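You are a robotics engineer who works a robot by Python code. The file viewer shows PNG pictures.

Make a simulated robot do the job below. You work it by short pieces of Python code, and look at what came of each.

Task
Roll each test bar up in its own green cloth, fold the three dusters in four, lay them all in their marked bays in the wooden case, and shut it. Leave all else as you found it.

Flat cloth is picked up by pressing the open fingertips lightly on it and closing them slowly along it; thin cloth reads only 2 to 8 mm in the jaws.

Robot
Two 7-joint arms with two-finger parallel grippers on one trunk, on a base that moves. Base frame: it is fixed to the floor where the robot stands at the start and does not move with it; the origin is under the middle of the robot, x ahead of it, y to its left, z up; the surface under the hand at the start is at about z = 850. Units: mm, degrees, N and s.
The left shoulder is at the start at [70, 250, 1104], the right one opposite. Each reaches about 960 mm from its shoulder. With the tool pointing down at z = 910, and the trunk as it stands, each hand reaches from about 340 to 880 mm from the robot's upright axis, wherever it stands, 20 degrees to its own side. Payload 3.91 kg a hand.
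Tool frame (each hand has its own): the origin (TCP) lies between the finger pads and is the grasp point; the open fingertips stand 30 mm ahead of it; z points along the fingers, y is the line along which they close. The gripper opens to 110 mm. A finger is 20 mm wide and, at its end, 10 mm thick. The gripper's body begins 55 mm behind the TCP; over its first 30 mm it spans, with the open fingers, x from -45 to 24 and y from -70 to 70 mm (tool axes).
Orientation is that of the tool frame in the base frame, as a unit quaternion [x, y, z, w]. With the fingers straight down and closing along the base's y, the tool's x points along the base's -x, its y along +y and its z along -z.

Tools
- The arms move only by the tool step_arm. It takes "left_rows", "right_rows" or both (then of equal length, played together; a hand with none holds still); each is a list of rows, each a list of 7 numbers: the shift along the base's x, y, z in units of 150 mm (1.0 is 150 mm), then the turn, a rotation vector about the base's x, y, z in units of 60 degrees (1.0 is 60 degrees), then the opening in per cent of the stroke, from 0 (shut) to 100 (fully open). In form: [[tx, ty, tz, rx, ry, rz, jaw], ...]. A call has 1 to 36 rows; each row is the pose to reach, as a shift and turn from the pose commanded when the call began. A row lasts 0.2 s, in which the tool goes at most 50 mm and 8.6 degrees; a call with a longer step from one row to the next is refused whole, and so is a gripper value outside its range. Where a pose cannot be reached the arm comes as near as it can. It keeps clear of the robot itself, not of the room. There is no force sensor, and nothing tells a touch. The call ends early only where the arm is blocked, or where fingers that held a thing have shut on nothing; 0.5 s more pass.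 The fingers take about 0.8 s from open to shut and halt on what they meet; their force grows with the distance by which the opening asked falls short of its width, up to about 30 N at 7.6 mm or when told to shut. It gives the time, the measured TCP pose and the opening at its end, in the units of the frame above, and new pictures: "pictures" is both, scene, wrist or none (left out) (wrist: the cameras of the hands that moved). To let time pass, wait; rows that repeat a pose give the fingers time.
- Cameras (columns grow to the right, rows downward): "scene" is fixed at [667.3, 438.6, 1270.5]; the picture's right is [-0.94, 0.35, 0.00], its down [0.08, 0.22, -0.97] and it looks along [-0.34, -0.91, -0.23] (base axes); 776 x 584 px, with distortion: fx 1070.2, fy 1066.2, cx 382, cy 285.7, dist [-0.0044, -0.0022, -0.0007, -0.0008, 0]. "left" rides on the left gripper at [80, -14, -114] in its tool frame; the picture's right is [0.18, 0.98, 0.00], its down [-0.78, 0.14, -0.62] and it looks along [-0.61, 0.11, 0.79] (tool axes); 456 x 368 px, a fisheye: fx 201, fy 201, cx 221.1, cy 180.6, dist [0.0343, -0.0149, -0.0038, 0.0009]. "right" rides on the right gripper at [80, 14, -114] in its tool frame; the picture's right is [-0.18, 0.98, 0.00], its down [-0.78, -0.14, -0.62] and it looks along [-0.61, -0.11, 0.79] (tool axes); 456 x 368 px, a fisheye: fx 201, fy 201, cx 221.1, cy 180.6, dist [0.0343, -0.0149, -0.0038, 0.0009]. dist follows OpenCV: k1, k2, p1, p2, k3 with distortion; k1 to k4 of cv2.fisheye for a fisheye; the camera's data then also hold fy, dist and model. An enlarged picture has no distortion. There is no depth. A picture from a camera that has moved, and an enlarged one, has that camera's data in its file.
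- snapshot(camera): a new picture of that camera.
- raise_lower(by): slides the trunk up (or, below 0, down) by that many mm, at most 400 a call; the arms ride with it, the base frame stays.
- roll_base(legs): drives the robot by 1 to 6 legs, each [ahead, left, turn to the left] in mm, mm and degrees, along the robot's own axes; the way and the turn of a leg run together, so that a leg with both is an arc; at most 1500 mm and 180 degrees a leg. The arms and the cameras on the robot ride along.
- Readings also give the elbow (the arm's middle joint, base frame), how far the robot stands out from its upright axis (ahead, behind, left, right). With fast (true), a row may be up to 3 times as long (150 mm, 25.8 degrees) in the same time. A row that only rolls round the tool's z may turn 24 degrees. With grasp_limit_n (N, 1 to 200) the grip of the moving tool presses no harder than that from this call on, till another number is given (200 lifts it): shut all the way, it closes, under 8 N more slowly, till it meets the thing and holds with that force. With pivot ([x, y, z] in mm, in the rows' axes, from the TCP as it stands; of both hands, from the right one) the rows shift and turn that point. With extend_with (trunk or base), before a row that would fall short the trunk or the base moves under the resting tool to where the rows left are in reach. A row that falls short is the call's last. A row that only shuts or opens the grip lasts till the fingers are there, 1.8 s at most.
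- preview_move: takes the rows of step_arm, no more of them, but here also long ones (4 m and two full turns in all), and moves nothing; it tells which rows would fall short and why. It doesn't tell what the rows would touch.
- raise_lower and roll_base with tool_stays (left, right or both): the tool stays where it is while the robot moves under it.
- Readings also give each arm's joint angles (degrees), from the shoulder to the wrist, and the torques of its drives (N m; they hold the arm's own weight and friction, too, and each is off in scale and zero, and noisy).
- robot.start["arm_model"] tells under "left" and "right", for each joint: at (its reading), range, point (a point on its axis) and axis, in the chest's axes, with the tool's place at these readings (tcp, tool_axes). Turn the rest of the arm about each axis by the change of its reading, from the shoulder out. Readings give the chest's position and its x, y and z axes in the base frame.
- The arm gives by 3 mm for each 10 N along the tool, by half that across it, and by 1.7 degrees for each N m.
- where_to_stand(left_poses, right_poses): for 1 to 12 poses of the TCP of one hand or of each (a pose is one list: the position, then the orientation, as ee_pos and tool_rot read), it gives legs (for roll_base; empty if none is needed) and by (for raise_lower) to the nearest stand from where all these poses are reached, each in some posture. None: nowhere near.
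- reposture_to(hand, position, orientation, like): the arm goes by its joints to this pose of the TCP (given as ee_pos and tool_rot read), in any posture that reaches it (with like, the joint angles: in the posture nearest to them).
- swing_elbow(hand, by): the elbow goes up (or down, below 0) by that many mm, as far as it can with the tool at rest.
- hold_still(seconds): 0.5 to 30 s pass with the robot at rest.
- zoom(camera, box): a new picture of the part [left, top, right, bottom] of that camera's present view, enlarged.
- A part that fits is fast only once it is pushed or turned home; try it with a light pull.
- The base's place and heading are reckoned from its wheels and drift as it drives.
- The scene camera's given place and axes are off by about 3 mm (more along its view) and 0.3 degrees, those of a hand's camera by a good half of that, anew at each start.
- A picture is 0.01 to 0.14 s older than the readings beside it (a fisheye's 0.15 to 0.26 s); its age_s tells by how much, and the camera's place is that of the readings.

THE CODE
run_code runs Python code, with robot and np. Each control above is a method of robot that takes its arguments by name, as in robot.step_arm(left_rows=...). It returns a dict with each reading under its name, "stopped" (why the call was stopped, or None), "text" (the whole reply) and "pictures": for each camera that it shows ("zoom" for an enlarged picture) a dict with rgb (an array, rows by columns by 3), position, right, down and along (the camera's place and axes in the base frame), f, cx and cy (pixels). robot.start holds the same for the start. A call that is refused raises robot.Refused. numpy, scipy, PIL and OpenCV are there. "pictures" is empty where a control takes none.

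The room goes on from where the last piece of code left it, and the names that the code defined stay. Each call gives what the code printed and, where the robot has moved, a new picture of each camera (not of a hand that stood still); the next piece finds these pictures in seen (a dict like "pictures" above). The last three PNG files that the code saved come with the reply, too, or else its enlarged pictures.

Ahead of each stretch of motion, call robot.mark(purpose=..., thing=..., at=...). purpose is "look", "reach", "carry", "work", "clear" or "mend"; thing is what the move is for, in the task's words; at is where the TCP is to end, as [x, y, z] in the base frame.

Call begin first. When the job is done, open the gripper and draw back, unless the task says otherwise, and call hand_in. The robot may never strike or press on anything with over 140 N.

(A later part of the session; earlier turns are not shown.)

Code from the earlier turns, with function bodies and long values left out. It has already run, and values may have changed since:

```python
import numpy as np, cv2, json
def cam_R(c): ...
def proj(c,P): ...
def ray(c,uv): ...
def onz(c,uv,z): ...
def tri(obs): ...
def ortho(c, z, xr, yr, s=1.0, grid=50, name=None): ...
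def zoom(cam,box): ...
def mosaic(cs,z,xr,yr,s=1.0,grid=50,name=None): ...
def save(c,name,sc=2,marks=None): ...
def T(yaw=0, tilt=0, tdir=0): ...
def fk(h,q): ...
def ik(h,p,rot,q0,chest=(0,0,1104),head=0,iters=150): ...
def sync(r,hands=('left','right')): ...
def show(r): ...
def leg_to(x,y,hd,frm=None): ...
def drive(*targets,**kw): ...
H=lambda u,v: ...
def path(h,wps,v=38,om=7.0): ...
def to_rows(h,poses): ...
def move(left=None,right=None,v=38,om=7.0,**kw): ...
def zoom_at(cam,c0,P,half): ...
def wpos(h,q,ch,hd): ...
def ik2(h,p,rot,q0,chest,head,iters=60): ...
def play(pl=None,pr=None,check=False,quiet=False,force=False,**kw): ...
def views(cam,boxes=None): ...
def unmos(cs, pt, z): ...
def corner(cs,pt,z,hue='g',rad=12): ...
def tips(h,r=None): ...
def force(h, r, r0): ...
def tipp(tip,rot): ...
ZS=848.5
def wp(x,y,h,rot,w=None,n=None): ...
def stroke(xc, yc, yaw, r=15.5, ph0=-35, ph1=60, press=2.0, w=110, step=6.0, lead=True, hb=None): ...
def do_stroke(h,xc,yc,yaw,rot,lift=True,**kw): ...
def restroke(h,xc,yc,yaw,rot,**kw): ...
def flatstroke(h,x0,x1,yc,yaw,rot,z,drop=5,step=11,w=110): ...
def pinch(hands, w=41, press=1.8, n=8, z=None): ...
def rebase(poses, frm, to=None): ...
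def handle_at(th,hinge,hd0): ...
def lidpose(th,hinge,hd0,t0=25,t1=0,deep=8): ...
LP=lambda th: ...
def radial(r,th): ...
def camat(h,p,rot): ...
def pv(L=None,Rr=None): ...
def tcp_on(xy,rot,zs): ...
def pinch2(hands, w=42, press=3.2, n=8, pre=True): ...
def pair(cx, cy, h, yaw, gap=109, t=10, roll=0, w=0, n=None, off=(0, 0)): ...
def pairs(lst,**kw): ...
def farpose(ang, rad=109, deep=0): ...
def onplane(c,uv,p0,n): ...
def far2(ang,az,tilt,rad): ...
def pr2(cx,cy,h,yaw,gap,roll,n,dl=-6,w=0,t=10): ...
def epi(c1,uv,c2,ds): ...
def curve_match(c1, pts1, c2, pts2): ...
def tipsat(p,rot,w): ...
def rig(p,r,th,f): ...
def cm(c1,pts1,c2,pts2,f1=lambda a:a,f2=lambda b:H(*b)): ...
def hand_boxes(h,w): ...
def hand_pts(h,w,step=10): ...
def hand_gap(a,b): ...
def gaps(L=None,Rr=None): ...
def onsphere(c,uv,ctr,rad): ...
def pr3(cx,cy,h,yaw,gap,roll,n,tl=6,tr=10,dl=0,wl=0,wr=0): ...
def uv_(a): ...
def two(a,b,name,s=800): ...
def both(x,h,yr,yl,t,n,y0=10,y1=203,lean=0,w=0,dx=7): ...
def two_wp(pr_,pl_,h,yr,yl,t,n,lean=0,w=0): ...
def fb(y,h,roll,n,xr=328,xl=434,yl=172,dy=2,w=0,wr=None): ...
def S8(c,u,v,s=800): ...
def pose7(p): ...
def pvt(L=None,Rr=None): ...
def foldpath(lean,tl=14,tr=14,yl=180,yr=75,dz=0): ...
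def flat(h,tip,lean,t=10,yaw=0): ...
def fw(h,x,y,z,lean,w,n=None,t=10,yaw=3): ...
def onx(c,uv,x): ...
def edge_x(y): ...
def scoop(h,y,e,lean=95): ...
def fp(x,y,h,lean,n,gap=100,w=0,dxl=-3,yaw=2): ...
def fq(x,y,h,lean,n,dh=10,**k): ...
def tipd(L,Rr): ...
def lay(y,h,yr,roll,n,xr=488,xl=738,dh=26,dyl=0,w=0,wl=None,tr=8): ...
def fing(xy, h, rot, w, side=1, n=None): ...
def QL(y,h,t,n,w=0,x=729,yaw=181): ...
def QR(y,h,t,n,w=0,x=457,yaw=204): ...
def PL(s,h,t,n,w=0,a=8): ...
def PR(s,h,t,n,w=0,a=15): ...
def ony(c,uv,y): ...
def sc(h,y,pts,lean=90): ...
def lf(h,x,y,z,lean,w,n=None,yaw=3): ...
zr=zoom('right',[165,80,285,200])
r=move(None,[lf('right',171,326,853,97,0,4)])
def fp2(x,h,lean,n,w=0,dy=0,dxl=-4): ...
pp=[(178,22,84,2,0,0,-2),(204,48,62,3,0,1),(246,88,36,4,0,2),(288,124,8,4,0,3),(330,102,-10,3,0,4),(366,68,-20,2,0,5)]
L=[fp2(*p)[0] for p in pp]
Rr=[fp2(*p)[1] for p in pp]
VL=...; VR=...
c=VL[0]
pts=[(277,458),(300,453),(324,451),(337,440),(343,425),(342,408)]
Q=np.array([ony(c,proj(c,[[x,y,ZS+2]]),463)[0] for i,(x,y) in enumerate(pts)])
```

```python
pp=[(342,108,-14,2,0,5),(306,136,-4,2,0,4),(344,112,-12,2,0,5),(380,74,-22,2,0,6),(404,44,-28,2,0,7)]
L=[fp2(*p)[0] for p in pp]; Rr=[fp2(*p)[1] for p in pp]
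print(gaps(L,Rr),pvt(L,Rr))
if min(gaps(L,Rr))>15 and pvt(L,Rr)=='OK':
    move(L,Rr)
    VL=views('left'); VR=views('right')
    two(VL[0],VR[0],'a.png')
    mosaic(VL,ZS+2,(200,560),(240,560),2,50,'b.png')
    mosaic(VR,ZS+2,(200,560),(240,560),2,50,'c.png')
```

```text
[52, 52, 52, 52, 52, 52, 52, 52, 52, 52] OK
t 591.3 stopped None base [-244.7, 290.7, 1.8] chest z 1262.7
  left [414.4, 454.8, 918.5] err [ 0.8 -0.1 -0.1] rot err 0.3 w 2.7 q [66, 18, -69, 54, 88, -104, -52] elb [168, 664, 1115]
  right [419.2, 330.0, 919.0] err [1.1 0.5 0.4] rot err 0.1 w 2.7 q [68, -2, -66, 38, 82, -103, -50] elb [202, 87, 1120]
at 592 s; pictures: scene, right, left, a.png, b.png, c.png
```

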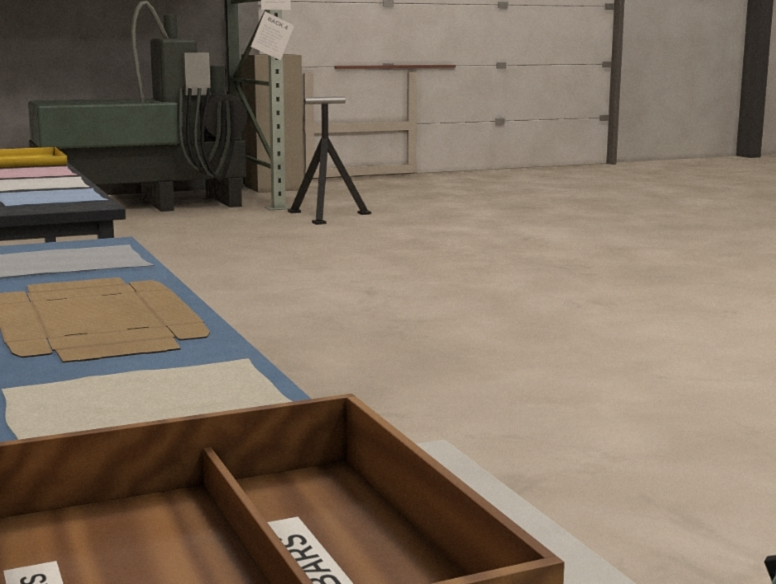

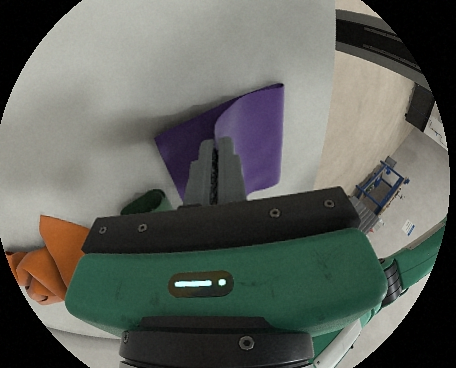

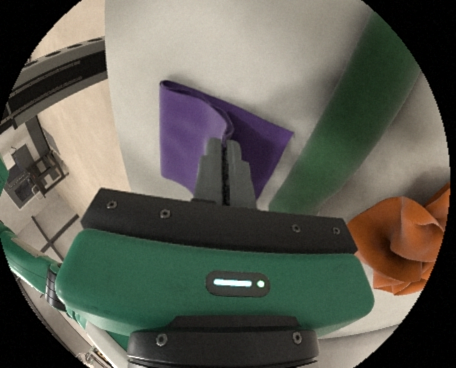

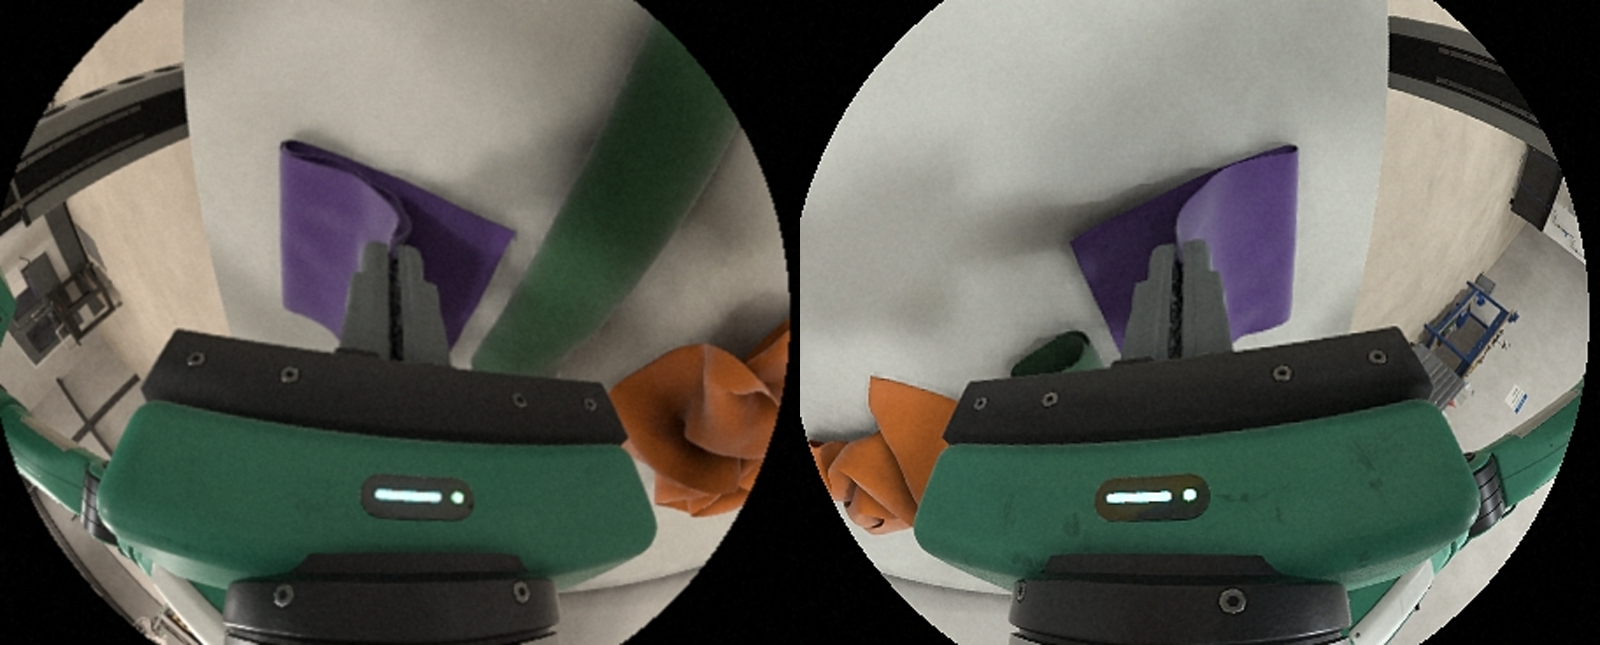

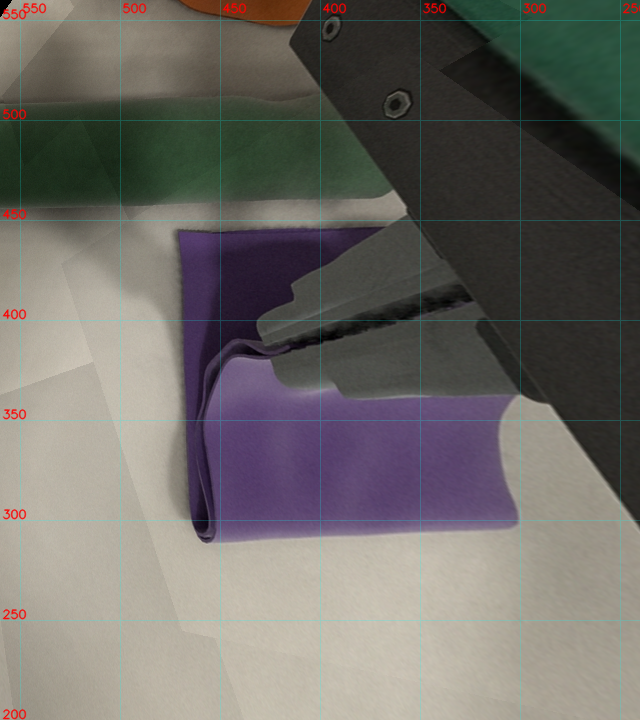

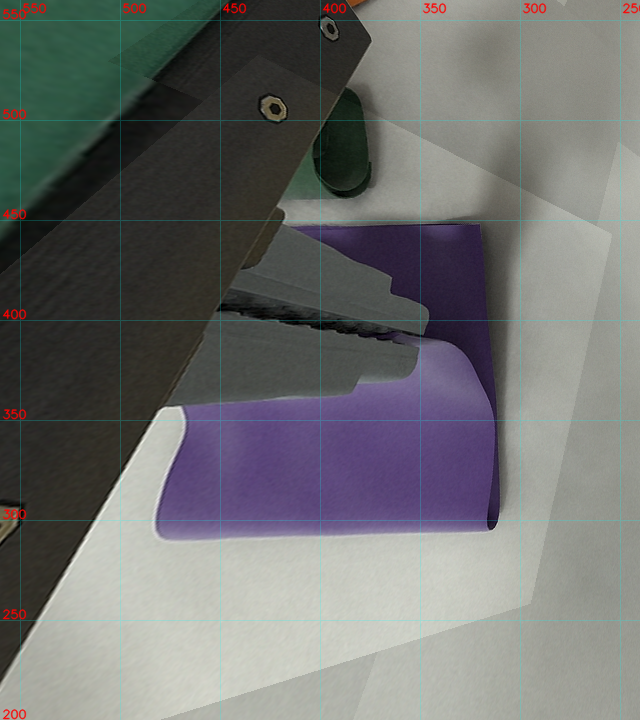

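```python
pp=[(421,21,-30,2,0,9),(422,21,-29,2,20,9),(432,32,-22,2,20,9),(436,62,-12,2,20,9),(410,120,-2,3,30,9)]
L=[fp2(*p)[0] for p in pp]; Rr=[fp2(*p)[1] for p in pp]
print(gaps(L,Rr),pvt(L,Rr))
if min(gaps(L,Rr))>15 and pvt(L,Rr)=='OK':
    move(L[:1],Rr[:1])
    robot.mark(purpose='clear',thing='purple duster',at=list(L[-1][0]))
    move(L[1:],Rr[1:])
    VL=views('left'); VR=views('right')
    two(VL[0],VR[0],'a.png')
    mosaic(VL,ZS+2,(200,800),(240,620),1.6,50,'b.png')
    mosaic(VR,ZS+2,(200,800),(240,620),1.6,50,'c.png')
```

```text
[52, 52, 52, 52, 52, 52, 52, 52, 52, 52, 52] OK
t 593.3 stopped None base [-244.7, 290.7, 1.8] chest z 1261.6
  left [432.3, 457.5, 894.9] err [ 0.8  0.5 -0.2] rot err 0.5 w 2.7 q [67, 13, -70, 42, 87, -104, -58] elb [178, 630, 1116]
  right [438.2, 333.7, 895.8] err [2.2 2.1 0.7] rot err 0.4 w 2.7 q [74, -17, -66, 1, 80, -100, -70] elb [190, 194, 1165]
t 596.2 stopped None base [-244.7, 290.7, 1.8] chest z 1262.6
  left [407.8, 456.0, 997.9] err [ 1.  -0.3 -0.1] rot err 0.4 w 29.8 q [69, 31, -69, 84, 78, -92, -39] elb [142, 743, 1144]
  right [411.2, 331.1, 997.9] err [-0.1  0.2 -0.1] rot err 0.3 w 30.4 q [70, 11, -68, 74, 73, -93, -34] elb [206, -3, 1132]
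at 596 s; pictures: scene, right, left, a.png, b.png, c.png
```

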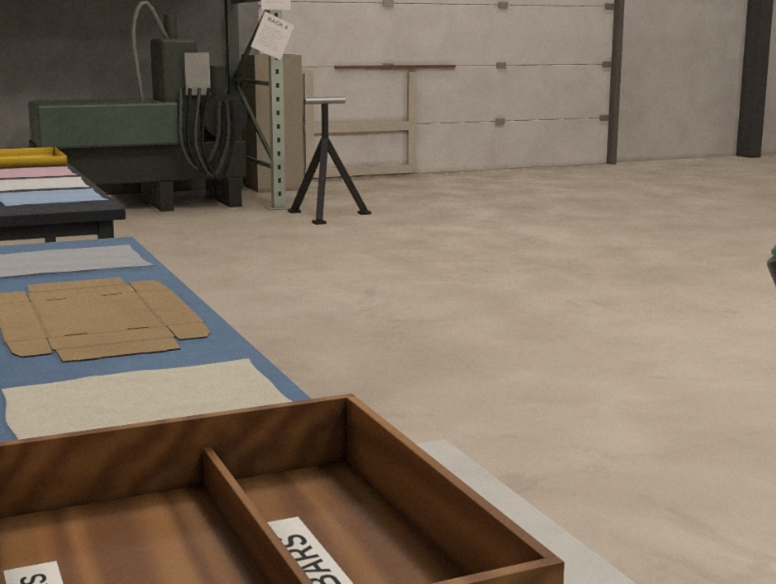

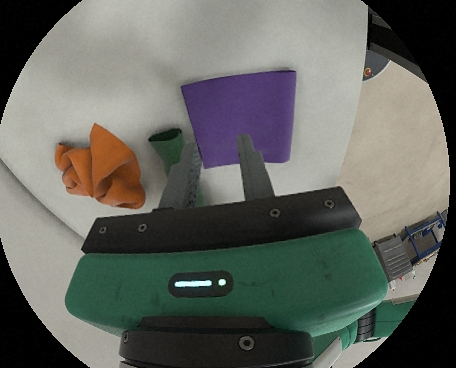

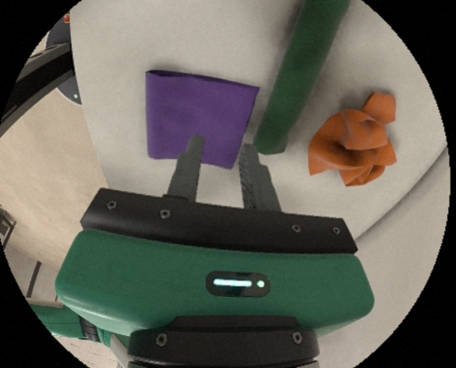

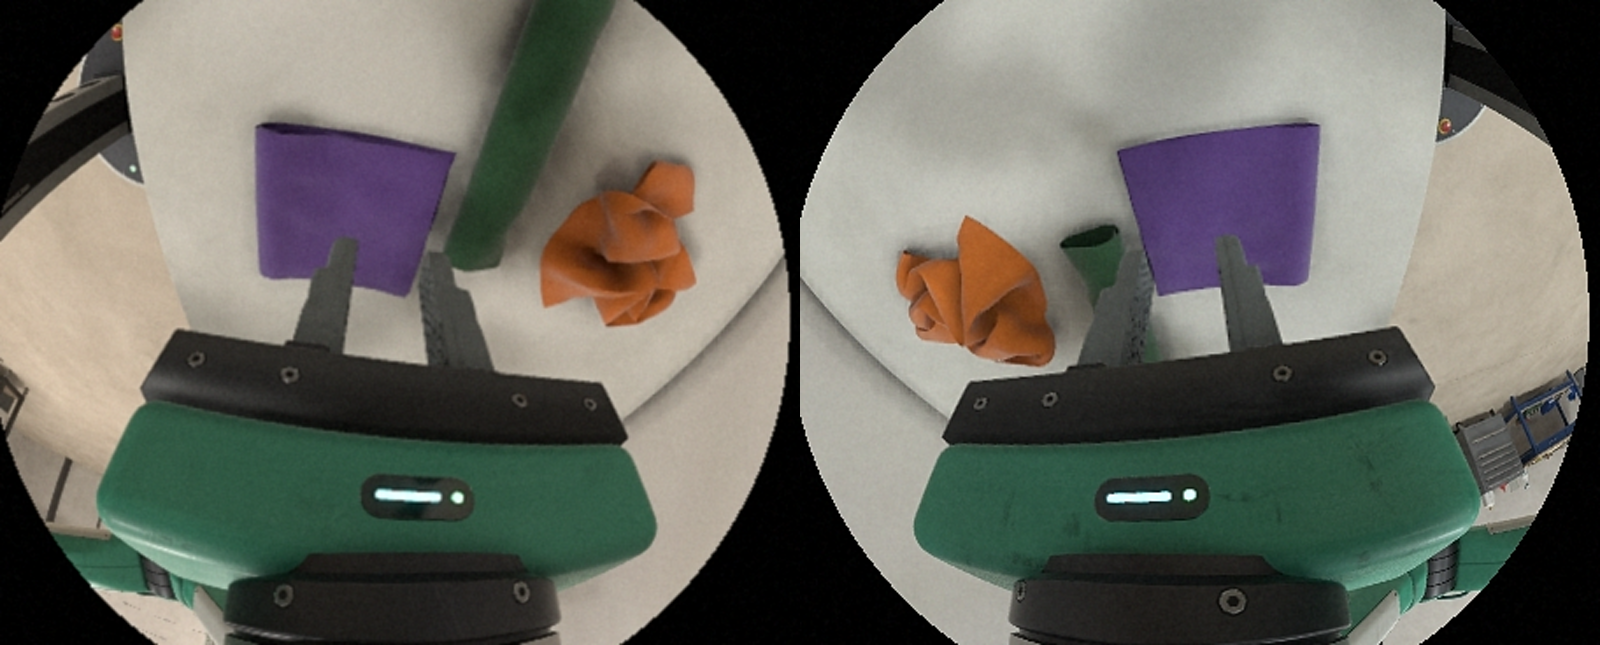

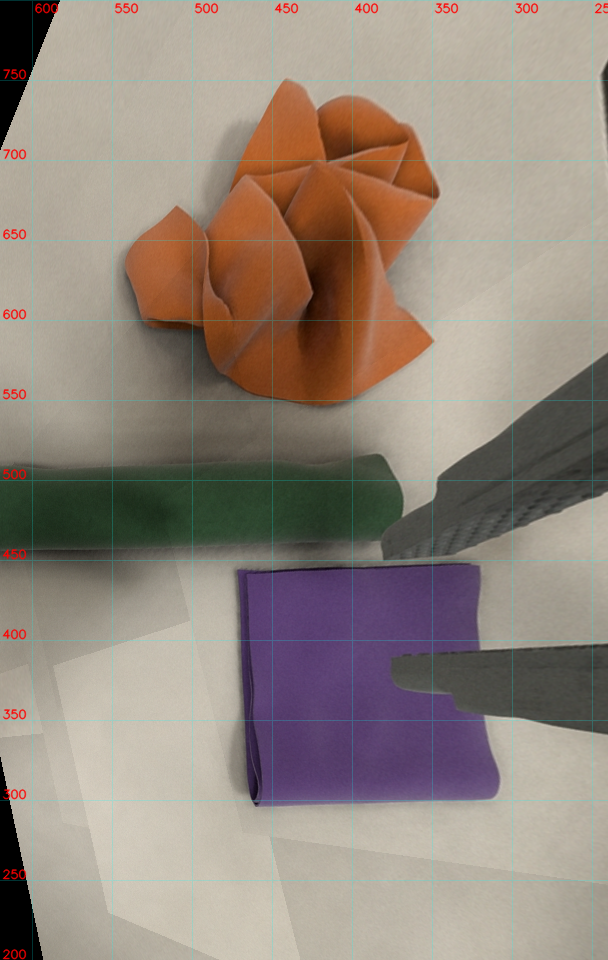

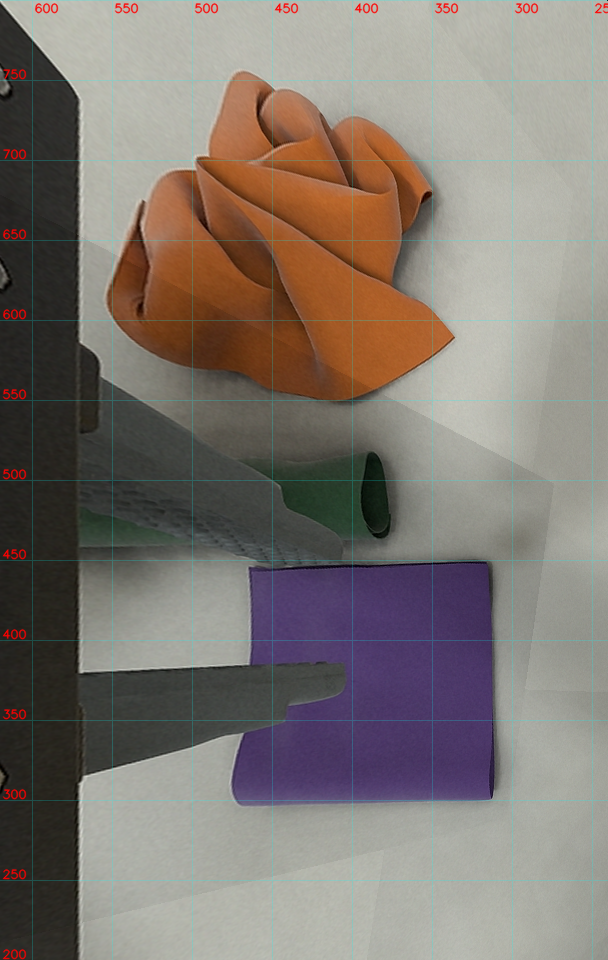

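```python
oL=zoom('left',[300,85,405,190]); oR=zoom('right',[48,113,153,218]); two(oL,oR,'a.png')
print(oL['position'],oR['position'])
```

```text
[ 390.7  552.8 1097.6] [ 405.1  230.6 1096.1]
at 596 s; pictures: a.png
```

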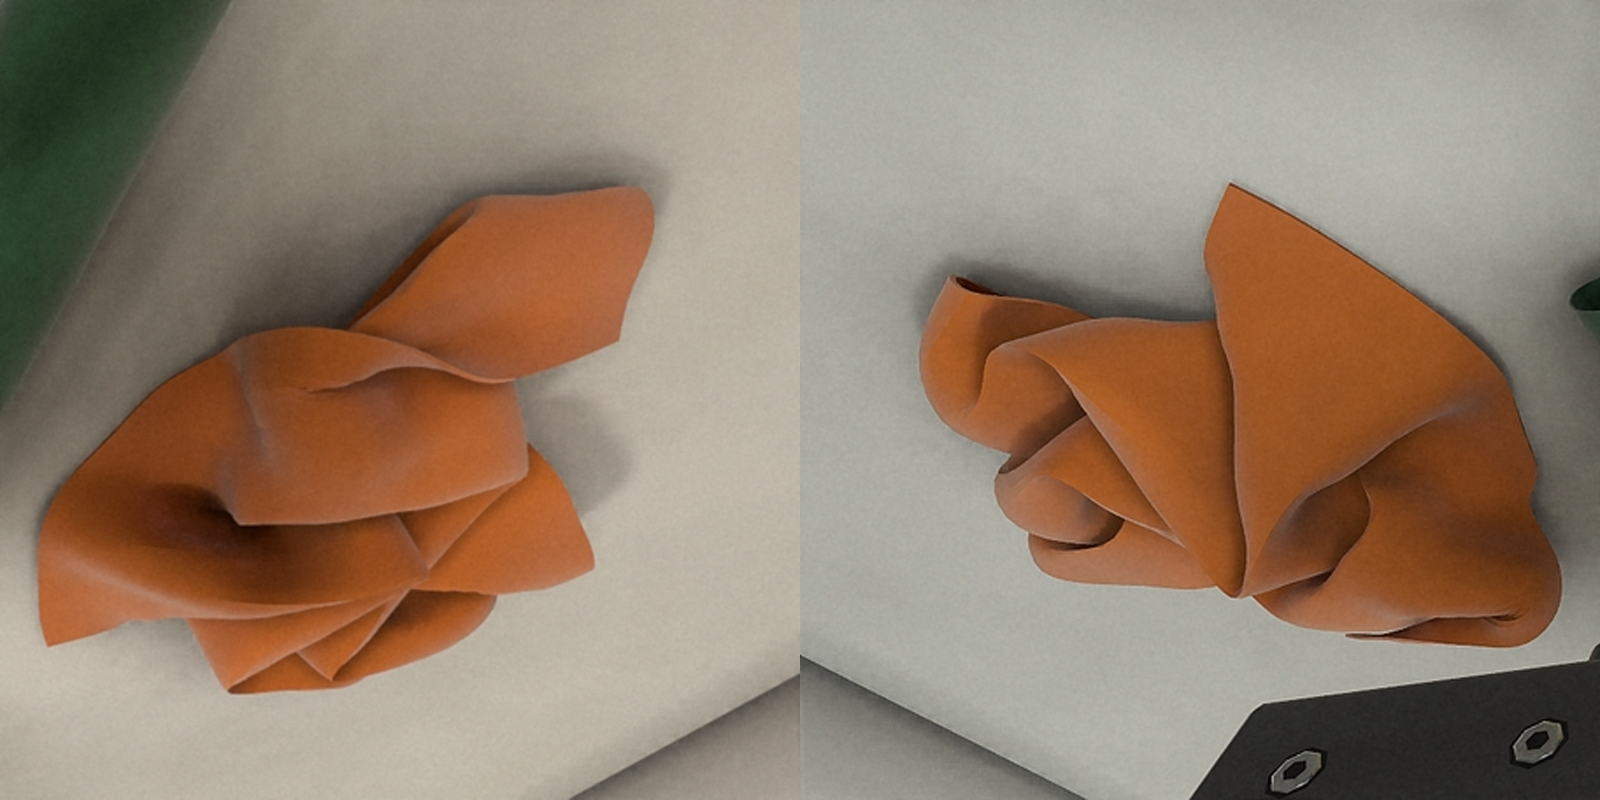

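```python
for nm,a,b in [('F',(620,342),(547,636)),('E',(48,646),(431,183)),('peak',(415,578),(440,597)),('farcorner',(231,692),(152,275))]:
    P,e=tri([(oL,S8(oL,*a)),(oR,S8(oR,*b))]); print(nm,P-[0,0,ZS],e)
robot.mark(purpose='reach',thing='orange duster',at=[680,390,998])
r=drive((25,228,1.8))
VL=views('left'); VR=views('right')
two(VL[0],VR[0],'a.png')
```

```text
F [657.3 512.3  16.7] [0.7 0.7]
E [596.2 340.4  -8.4] [0.6 0.6]
peak [640.2 445.4  49. ] [1.4 1.4]
farcorner [676.7 348.    4.3] [0.4 0.4]
t 598.6 stopped None base [29.0, 234.5, 2.0] chest z 1262.5
  left [678.3, 396.6, 999.7] err [0. 0. 0.] rot err 0.0 w 29.8 q [69, 31, -69, 84, 78, -92, -39] elb [414, 683, 1144]
  right [682.4, 271.3, 999.7] err [0. 0. 0.] rot err 0.0 w 30.4 q [70, 11, -68, 74, 73, -93, -34] elb [480, -64, 1132]
at 599 s; pictures: scene, right, left, a.png
```

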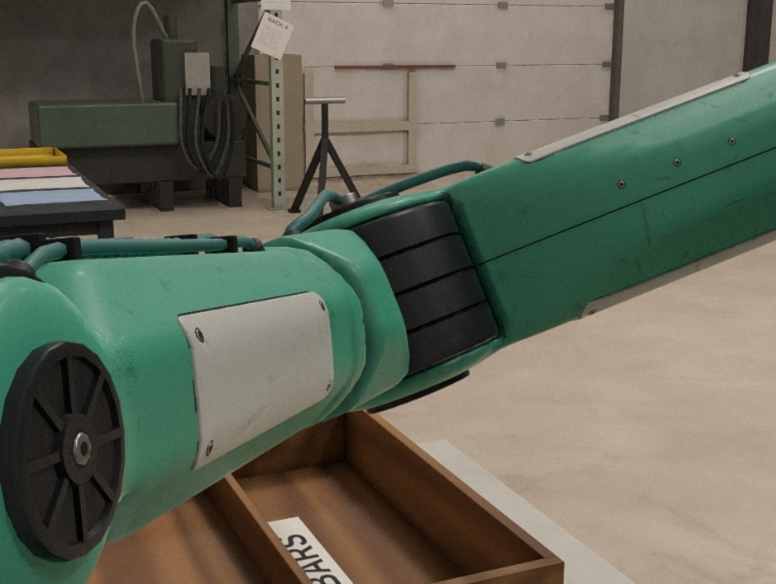

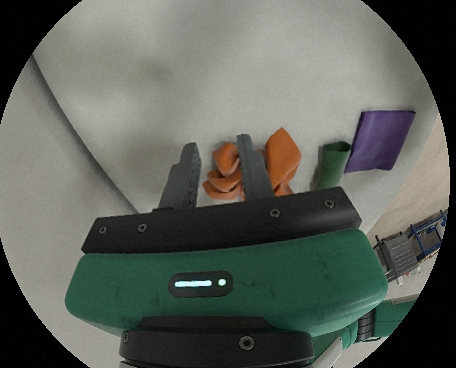

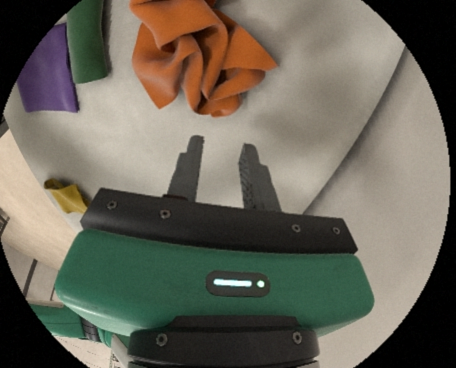

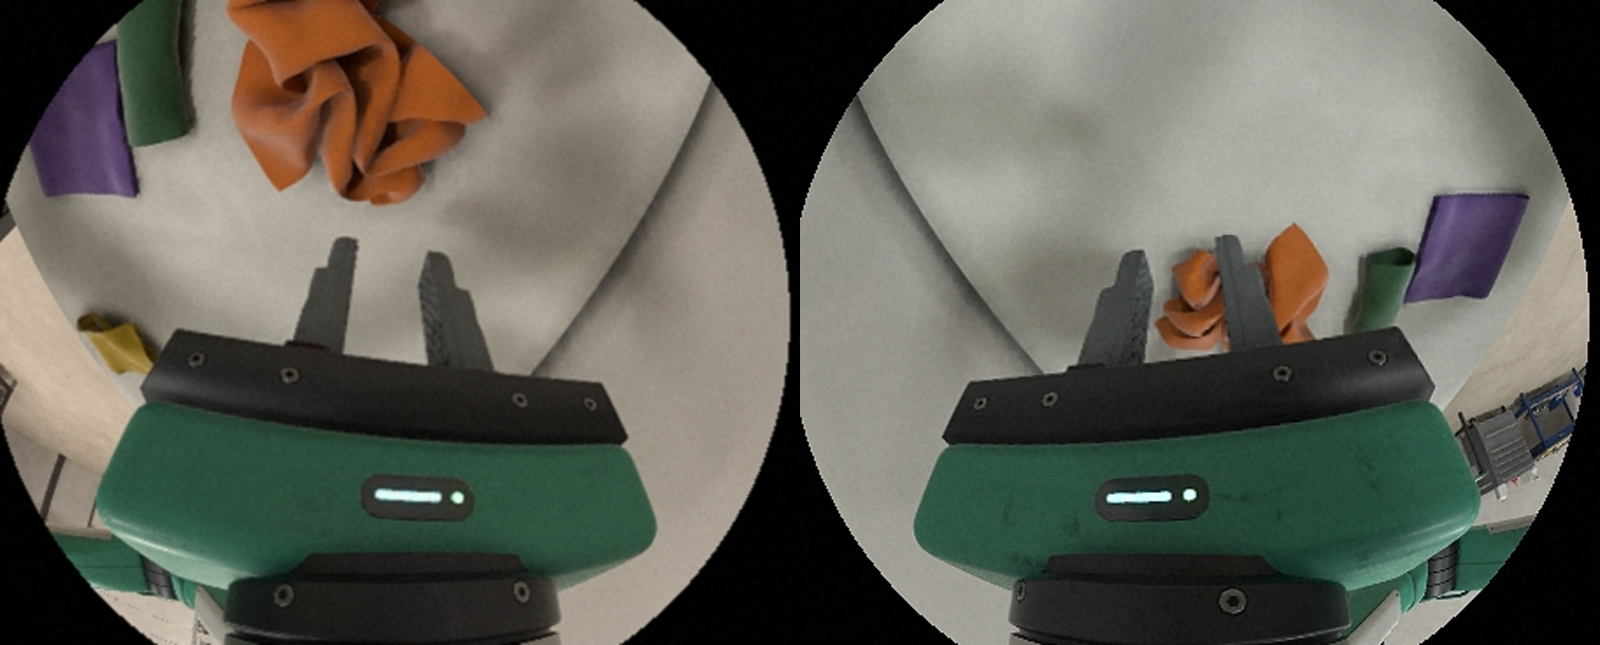

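```python
L=[wp(672,470,112,T(270,0,0),40,2),wp(660,520,84,T(270,0,0),40,3)]
Rr=[wp(640,295,100,T(130,0,0),34,3),wp(592,335,56,T(176,4,86),30,4)]
print(gaps(L,Rr),pvt(L,Rr))
if min(gaps(L,Rr))>15 and pvt(L,Rr)=='OK':
    move(L,Rr)
    VL=views('left'); VR=views('right')
    fL=zoom('left',[130,20,300,190]); fR=zoom('right',[80,40,260,220]); two(fL,fR,'a.png')
    mosaic(VL,ZS+2,(520,780),(380,640),3,50,'b.png')
    mosaic(VR,ZS+2,(520,780),(280,560),3,50,'c.png')
```

```text
[76, 102, 118, 129, 127, 115, 106, 96, 88, 86, 84, 80, 77] OK
t 602.1 stopped None base [29.1, 234.4, 2.0] chest z 1262.9
  left [661.2, 520.2, 961.4] err [ 1.2  0.2 -1.1] rot err 0.1 w 39.7 q [67, 42, -71, 88, 73, -92, -49] elb [365, 748, 1147]
  right [594.0, 332.2, 933.3] err [ 2.1 -0.7 -1.1] rot err 0.5 w 30.4 q [69, 8, -83, 83, 70, -88, -100] elb [480, -36, 1124]
at 602 s; pictures: scene, right, left, a.png, b.png, c.png
```

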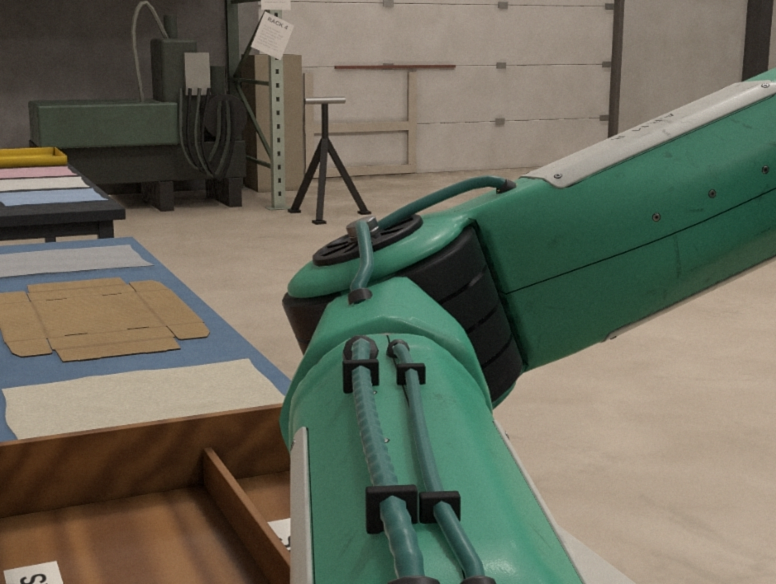

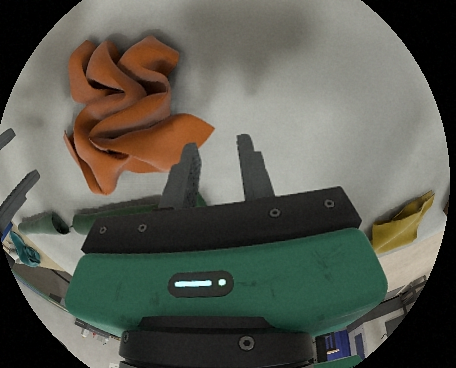

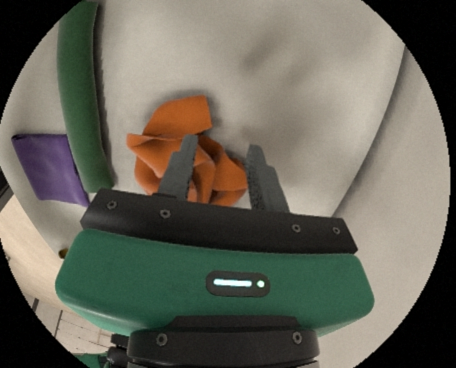

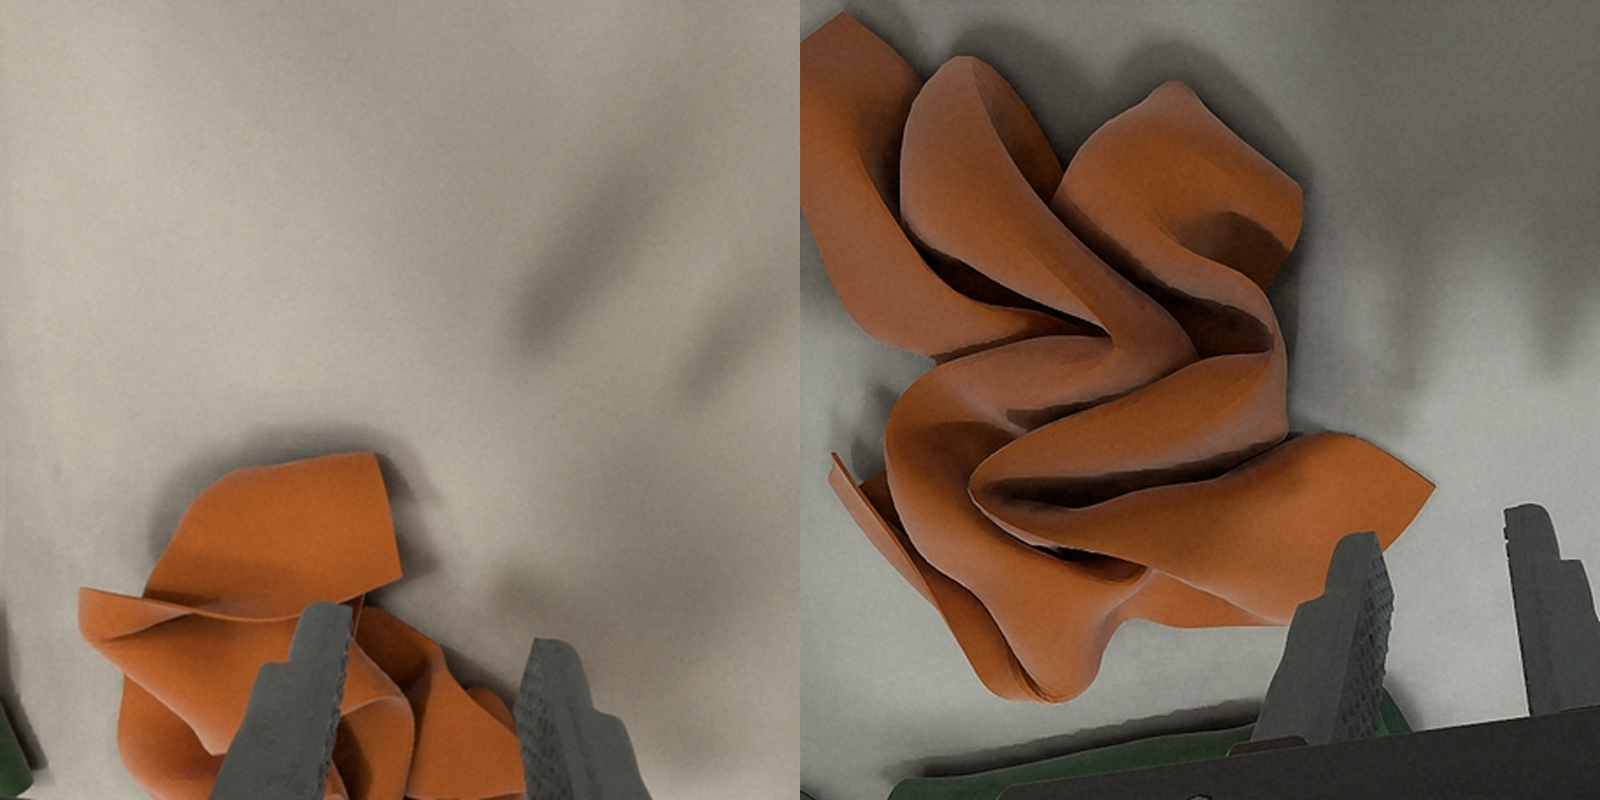

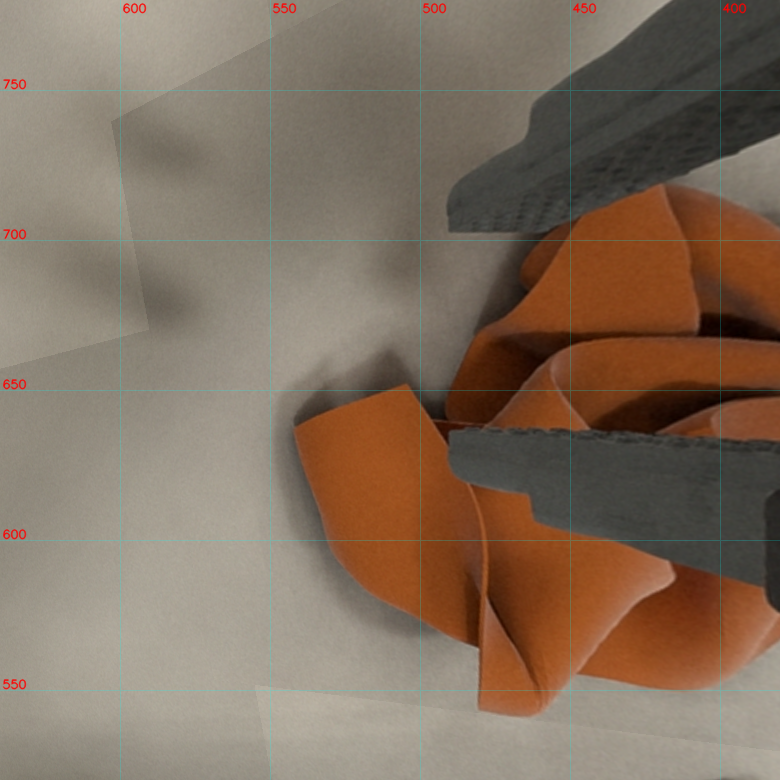

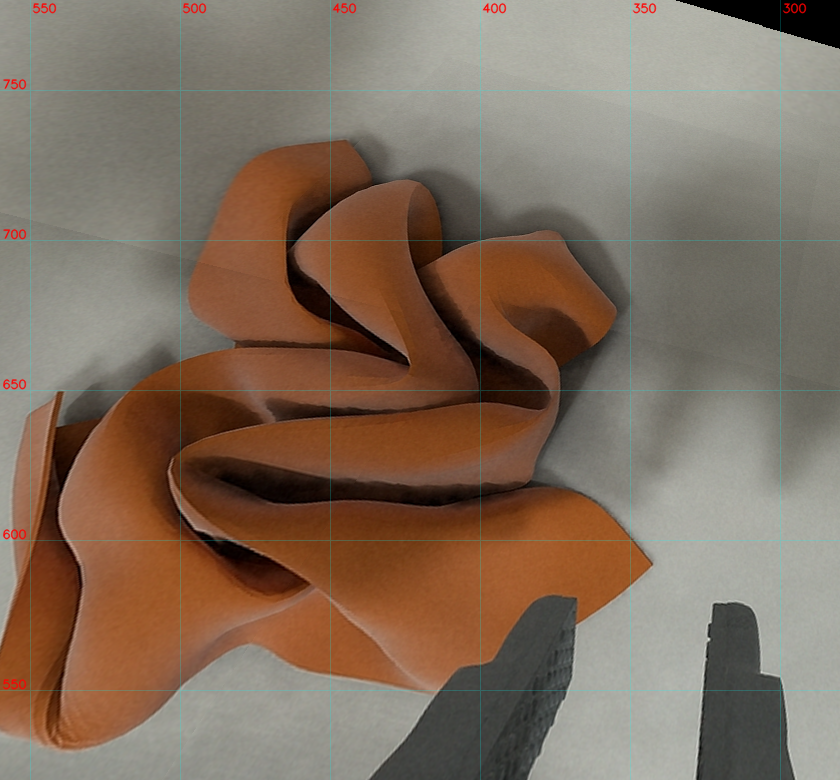

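```python
print(tri([(fL,S8(fL,401,577)),(fR,S8(fR,34,453))]))
# earlier left view, shifted for odometry is not needed for shape only
for nm,a,b in [('F',(620,342),(401,577)),('foldend',(650,198),(376,453)),('wall near top',(235,345),(80,588))]:
    print(nm,tri([(oL,S8(oL,*a)),(fL,S8(fL,*b))]))
print('E',onz(fR,S8(fR,636,486),ZS+1).round(1),onz(fR,S8(fR,560,437),ZS+1).round(1),onz(fR,S8(fR,590,545),ZS+1).round(1))
a=zoom('left',[115,80,225,190]); b=zoom('right',[50,110,140,200]); two(a,b,'a.png')
```

```text
(array([651.6, 513.5, 872.1]), array([0.2, 0.2]))
F (array([651.4, 512.7, 869.7]), array([0.3, 0.3]))
foldend (array([638.5, 541.9, 852.6]), array([0.8, 0.8]))
wall near top (array([552.7, 488.7, 870.4]), array([1.9, 1.9]))
E [[591.6 342.7 849.5]] [[612.9 361.9 849.5]] [[573.8 364.7 849.5]]
at 602 s; pictures: a.png
```

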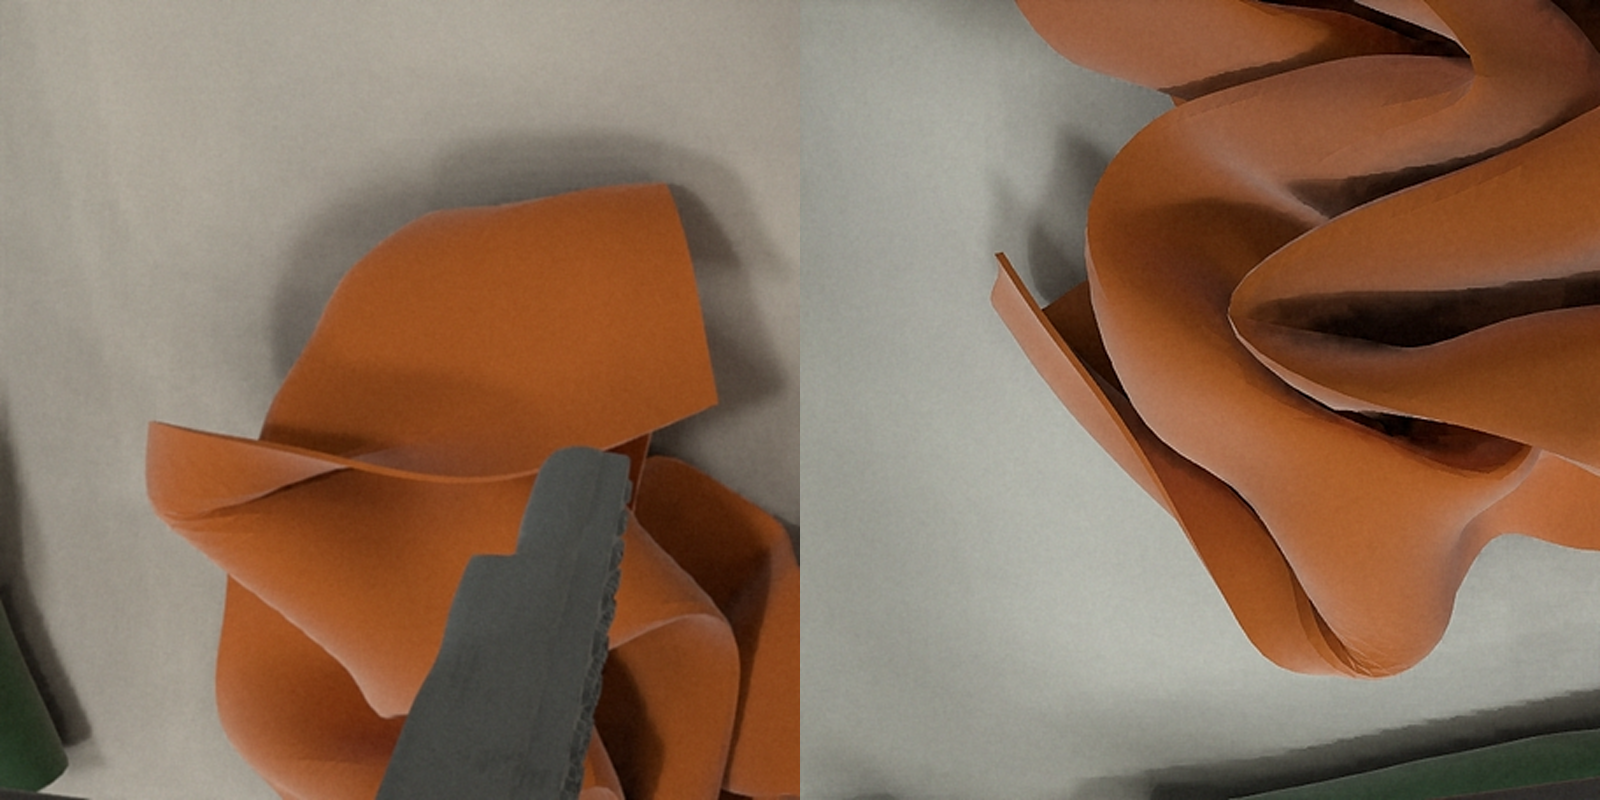

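```python
rotL=T(248,20,195); qL=(632,520.5)
rotR=T(175.5,2,85.5); qR=(593.6,367.6)
L=[fing(qL,48,rotL,38,-1,4),fing(qL,13.5,rotL,38,-1,4)]
Rr=[fing(qR,26,rotR,33,-1,3),fing(qR,6,rotR,33,-1,3),fing(qR,4,rotR,33,-1,2)]
print(gaps(L,Rr),pvt(L,Rr))
if min(gaps(L,Rr))>15 and pvt(L,Rr)=='OK':
    r0=move(L,Rr,quiet=True)
    r=move(None,[fing(qR,-1.6,rotR,33,-1,2)]); print(force('right',r,r0))
    two(zoom('left',[150,70,290,210]),zoom('right',[150,70,290,210]),'a.png')
```

```text
[73, 68, 68, 71, 71, 71, 71, 71, 71] OK
t 605.0 stopped None base [29.1, 234.4, 2.0] chest z 1263.7
  left [659.8, 515.2, 884.4] err [ 1.2 -0.6 -0.6] rot err 0.2 w 33.8 q [64, 33, -74, 67, 84, -97, -82] elb [393, 698, 1119]
  right [594.6, 348.8, 878.8] err [ 2.4 -1.3  2.5] rot err 0.3 w 30.6 q [66, 4, -86, 76, 66, -84, -102] elb [471, -9, 1102]
[-1.4 -3.4 10.7]
at 605 s; pictures: scene, right, left, a.png
```

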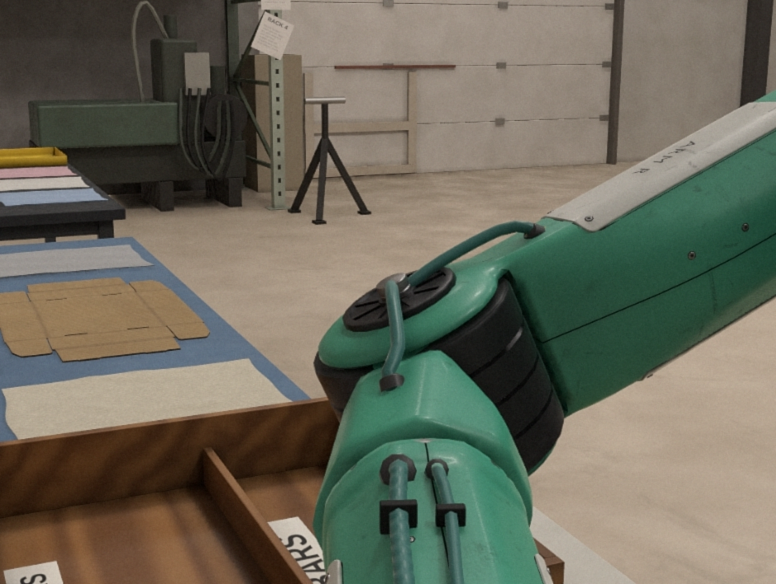

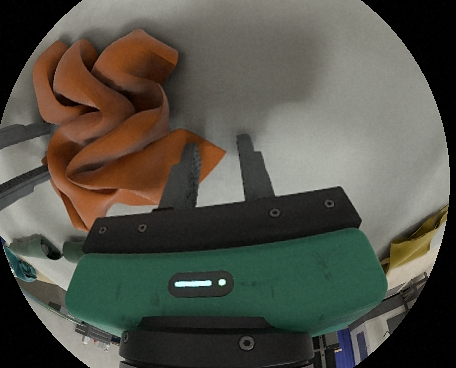

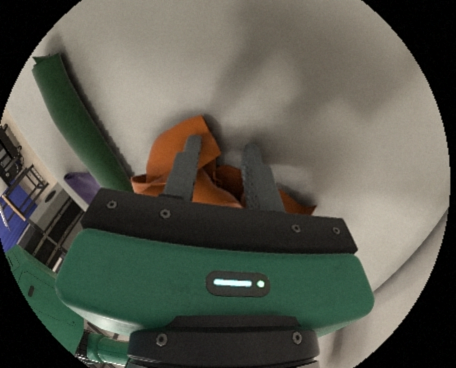

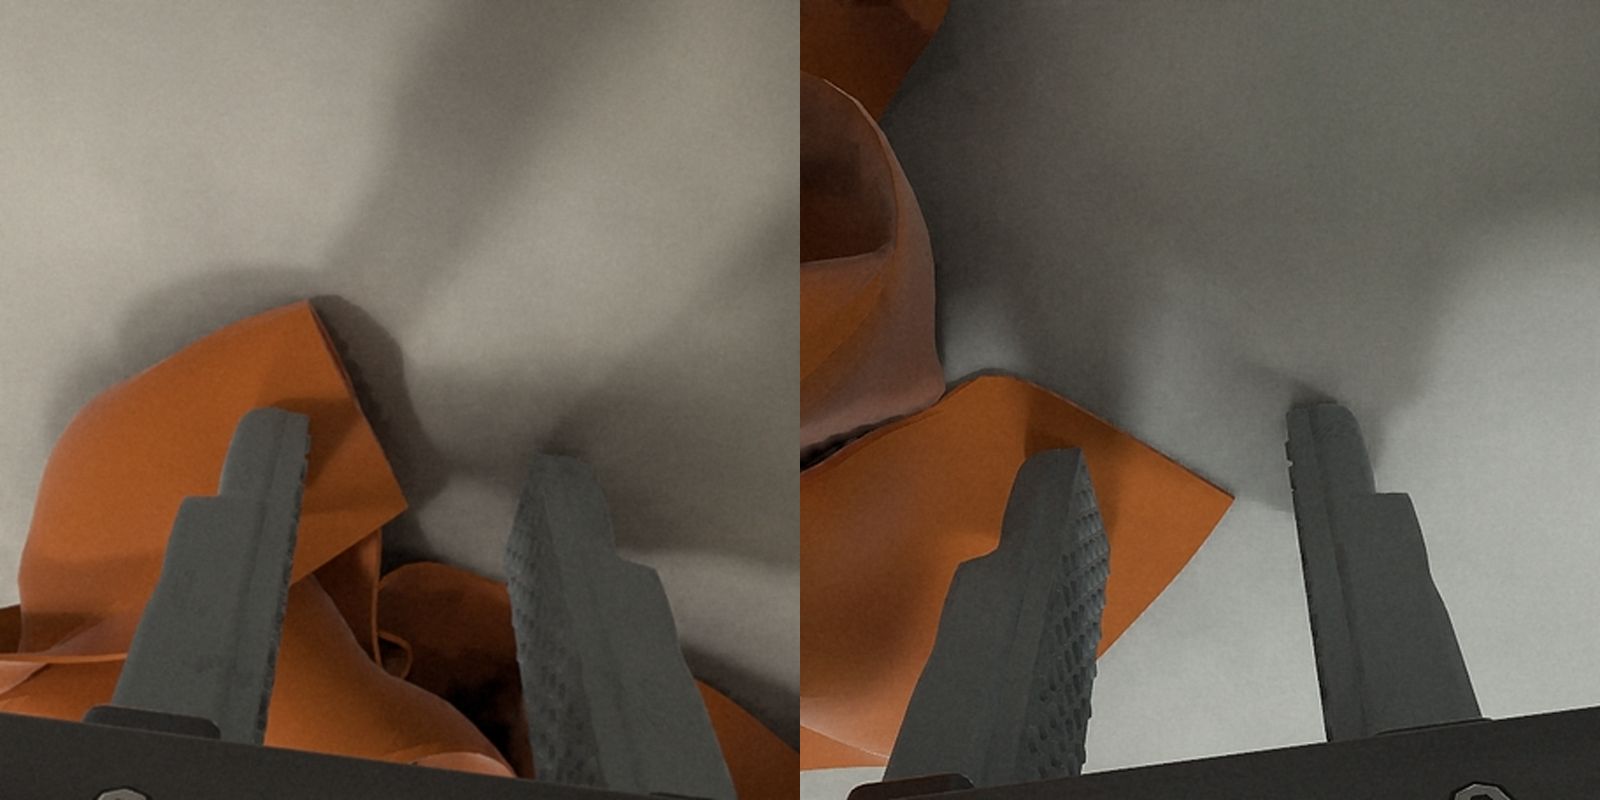

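```python
rotL2=T(248,25,186)
L=[fing(qL,13,rotL2,28,-1,2),fing(qL,13,rotL2,14,-1,3),fing(qL,13.5,rotL,0,-1,4)]
Rr=[fing(qR,-0.9,rotR,26,-1,2),fing(qR,-0.9,rotR,13,-1,3),fing(qR,-0.6,rotR,0,-1,4)]
print(gaps(L,Rr),pvt(L,Rr))
move(L,Rr)
two(zoom('left',[150,70,290,210]),zoom('right',[150,70,290,210]),'a.png')
```

```text
[69, 67, 65, 63, 61, 59, 58, 56, 55] OK
t 607.3 stopped None base [29.1, 234.4, 2.0] chest z 1263.5
  left [643.2, 522.5, 889.1] err [ 1.3 -0.7 -1.1] rot err 0.1 w 0.0 q [63, 36, -73, 72, 84, -97, -80] elb [380, 715, 1118]
  right [596.1, 364.9, 879.4] err [ 2.6 -1.7  1.5] rot err 0.2 w 1.7 q [66, 1, -86, 73, 66, -84, -102] elb [470, 8, 1103]
at 607 s; pictures: scene, right, left, a.png
```

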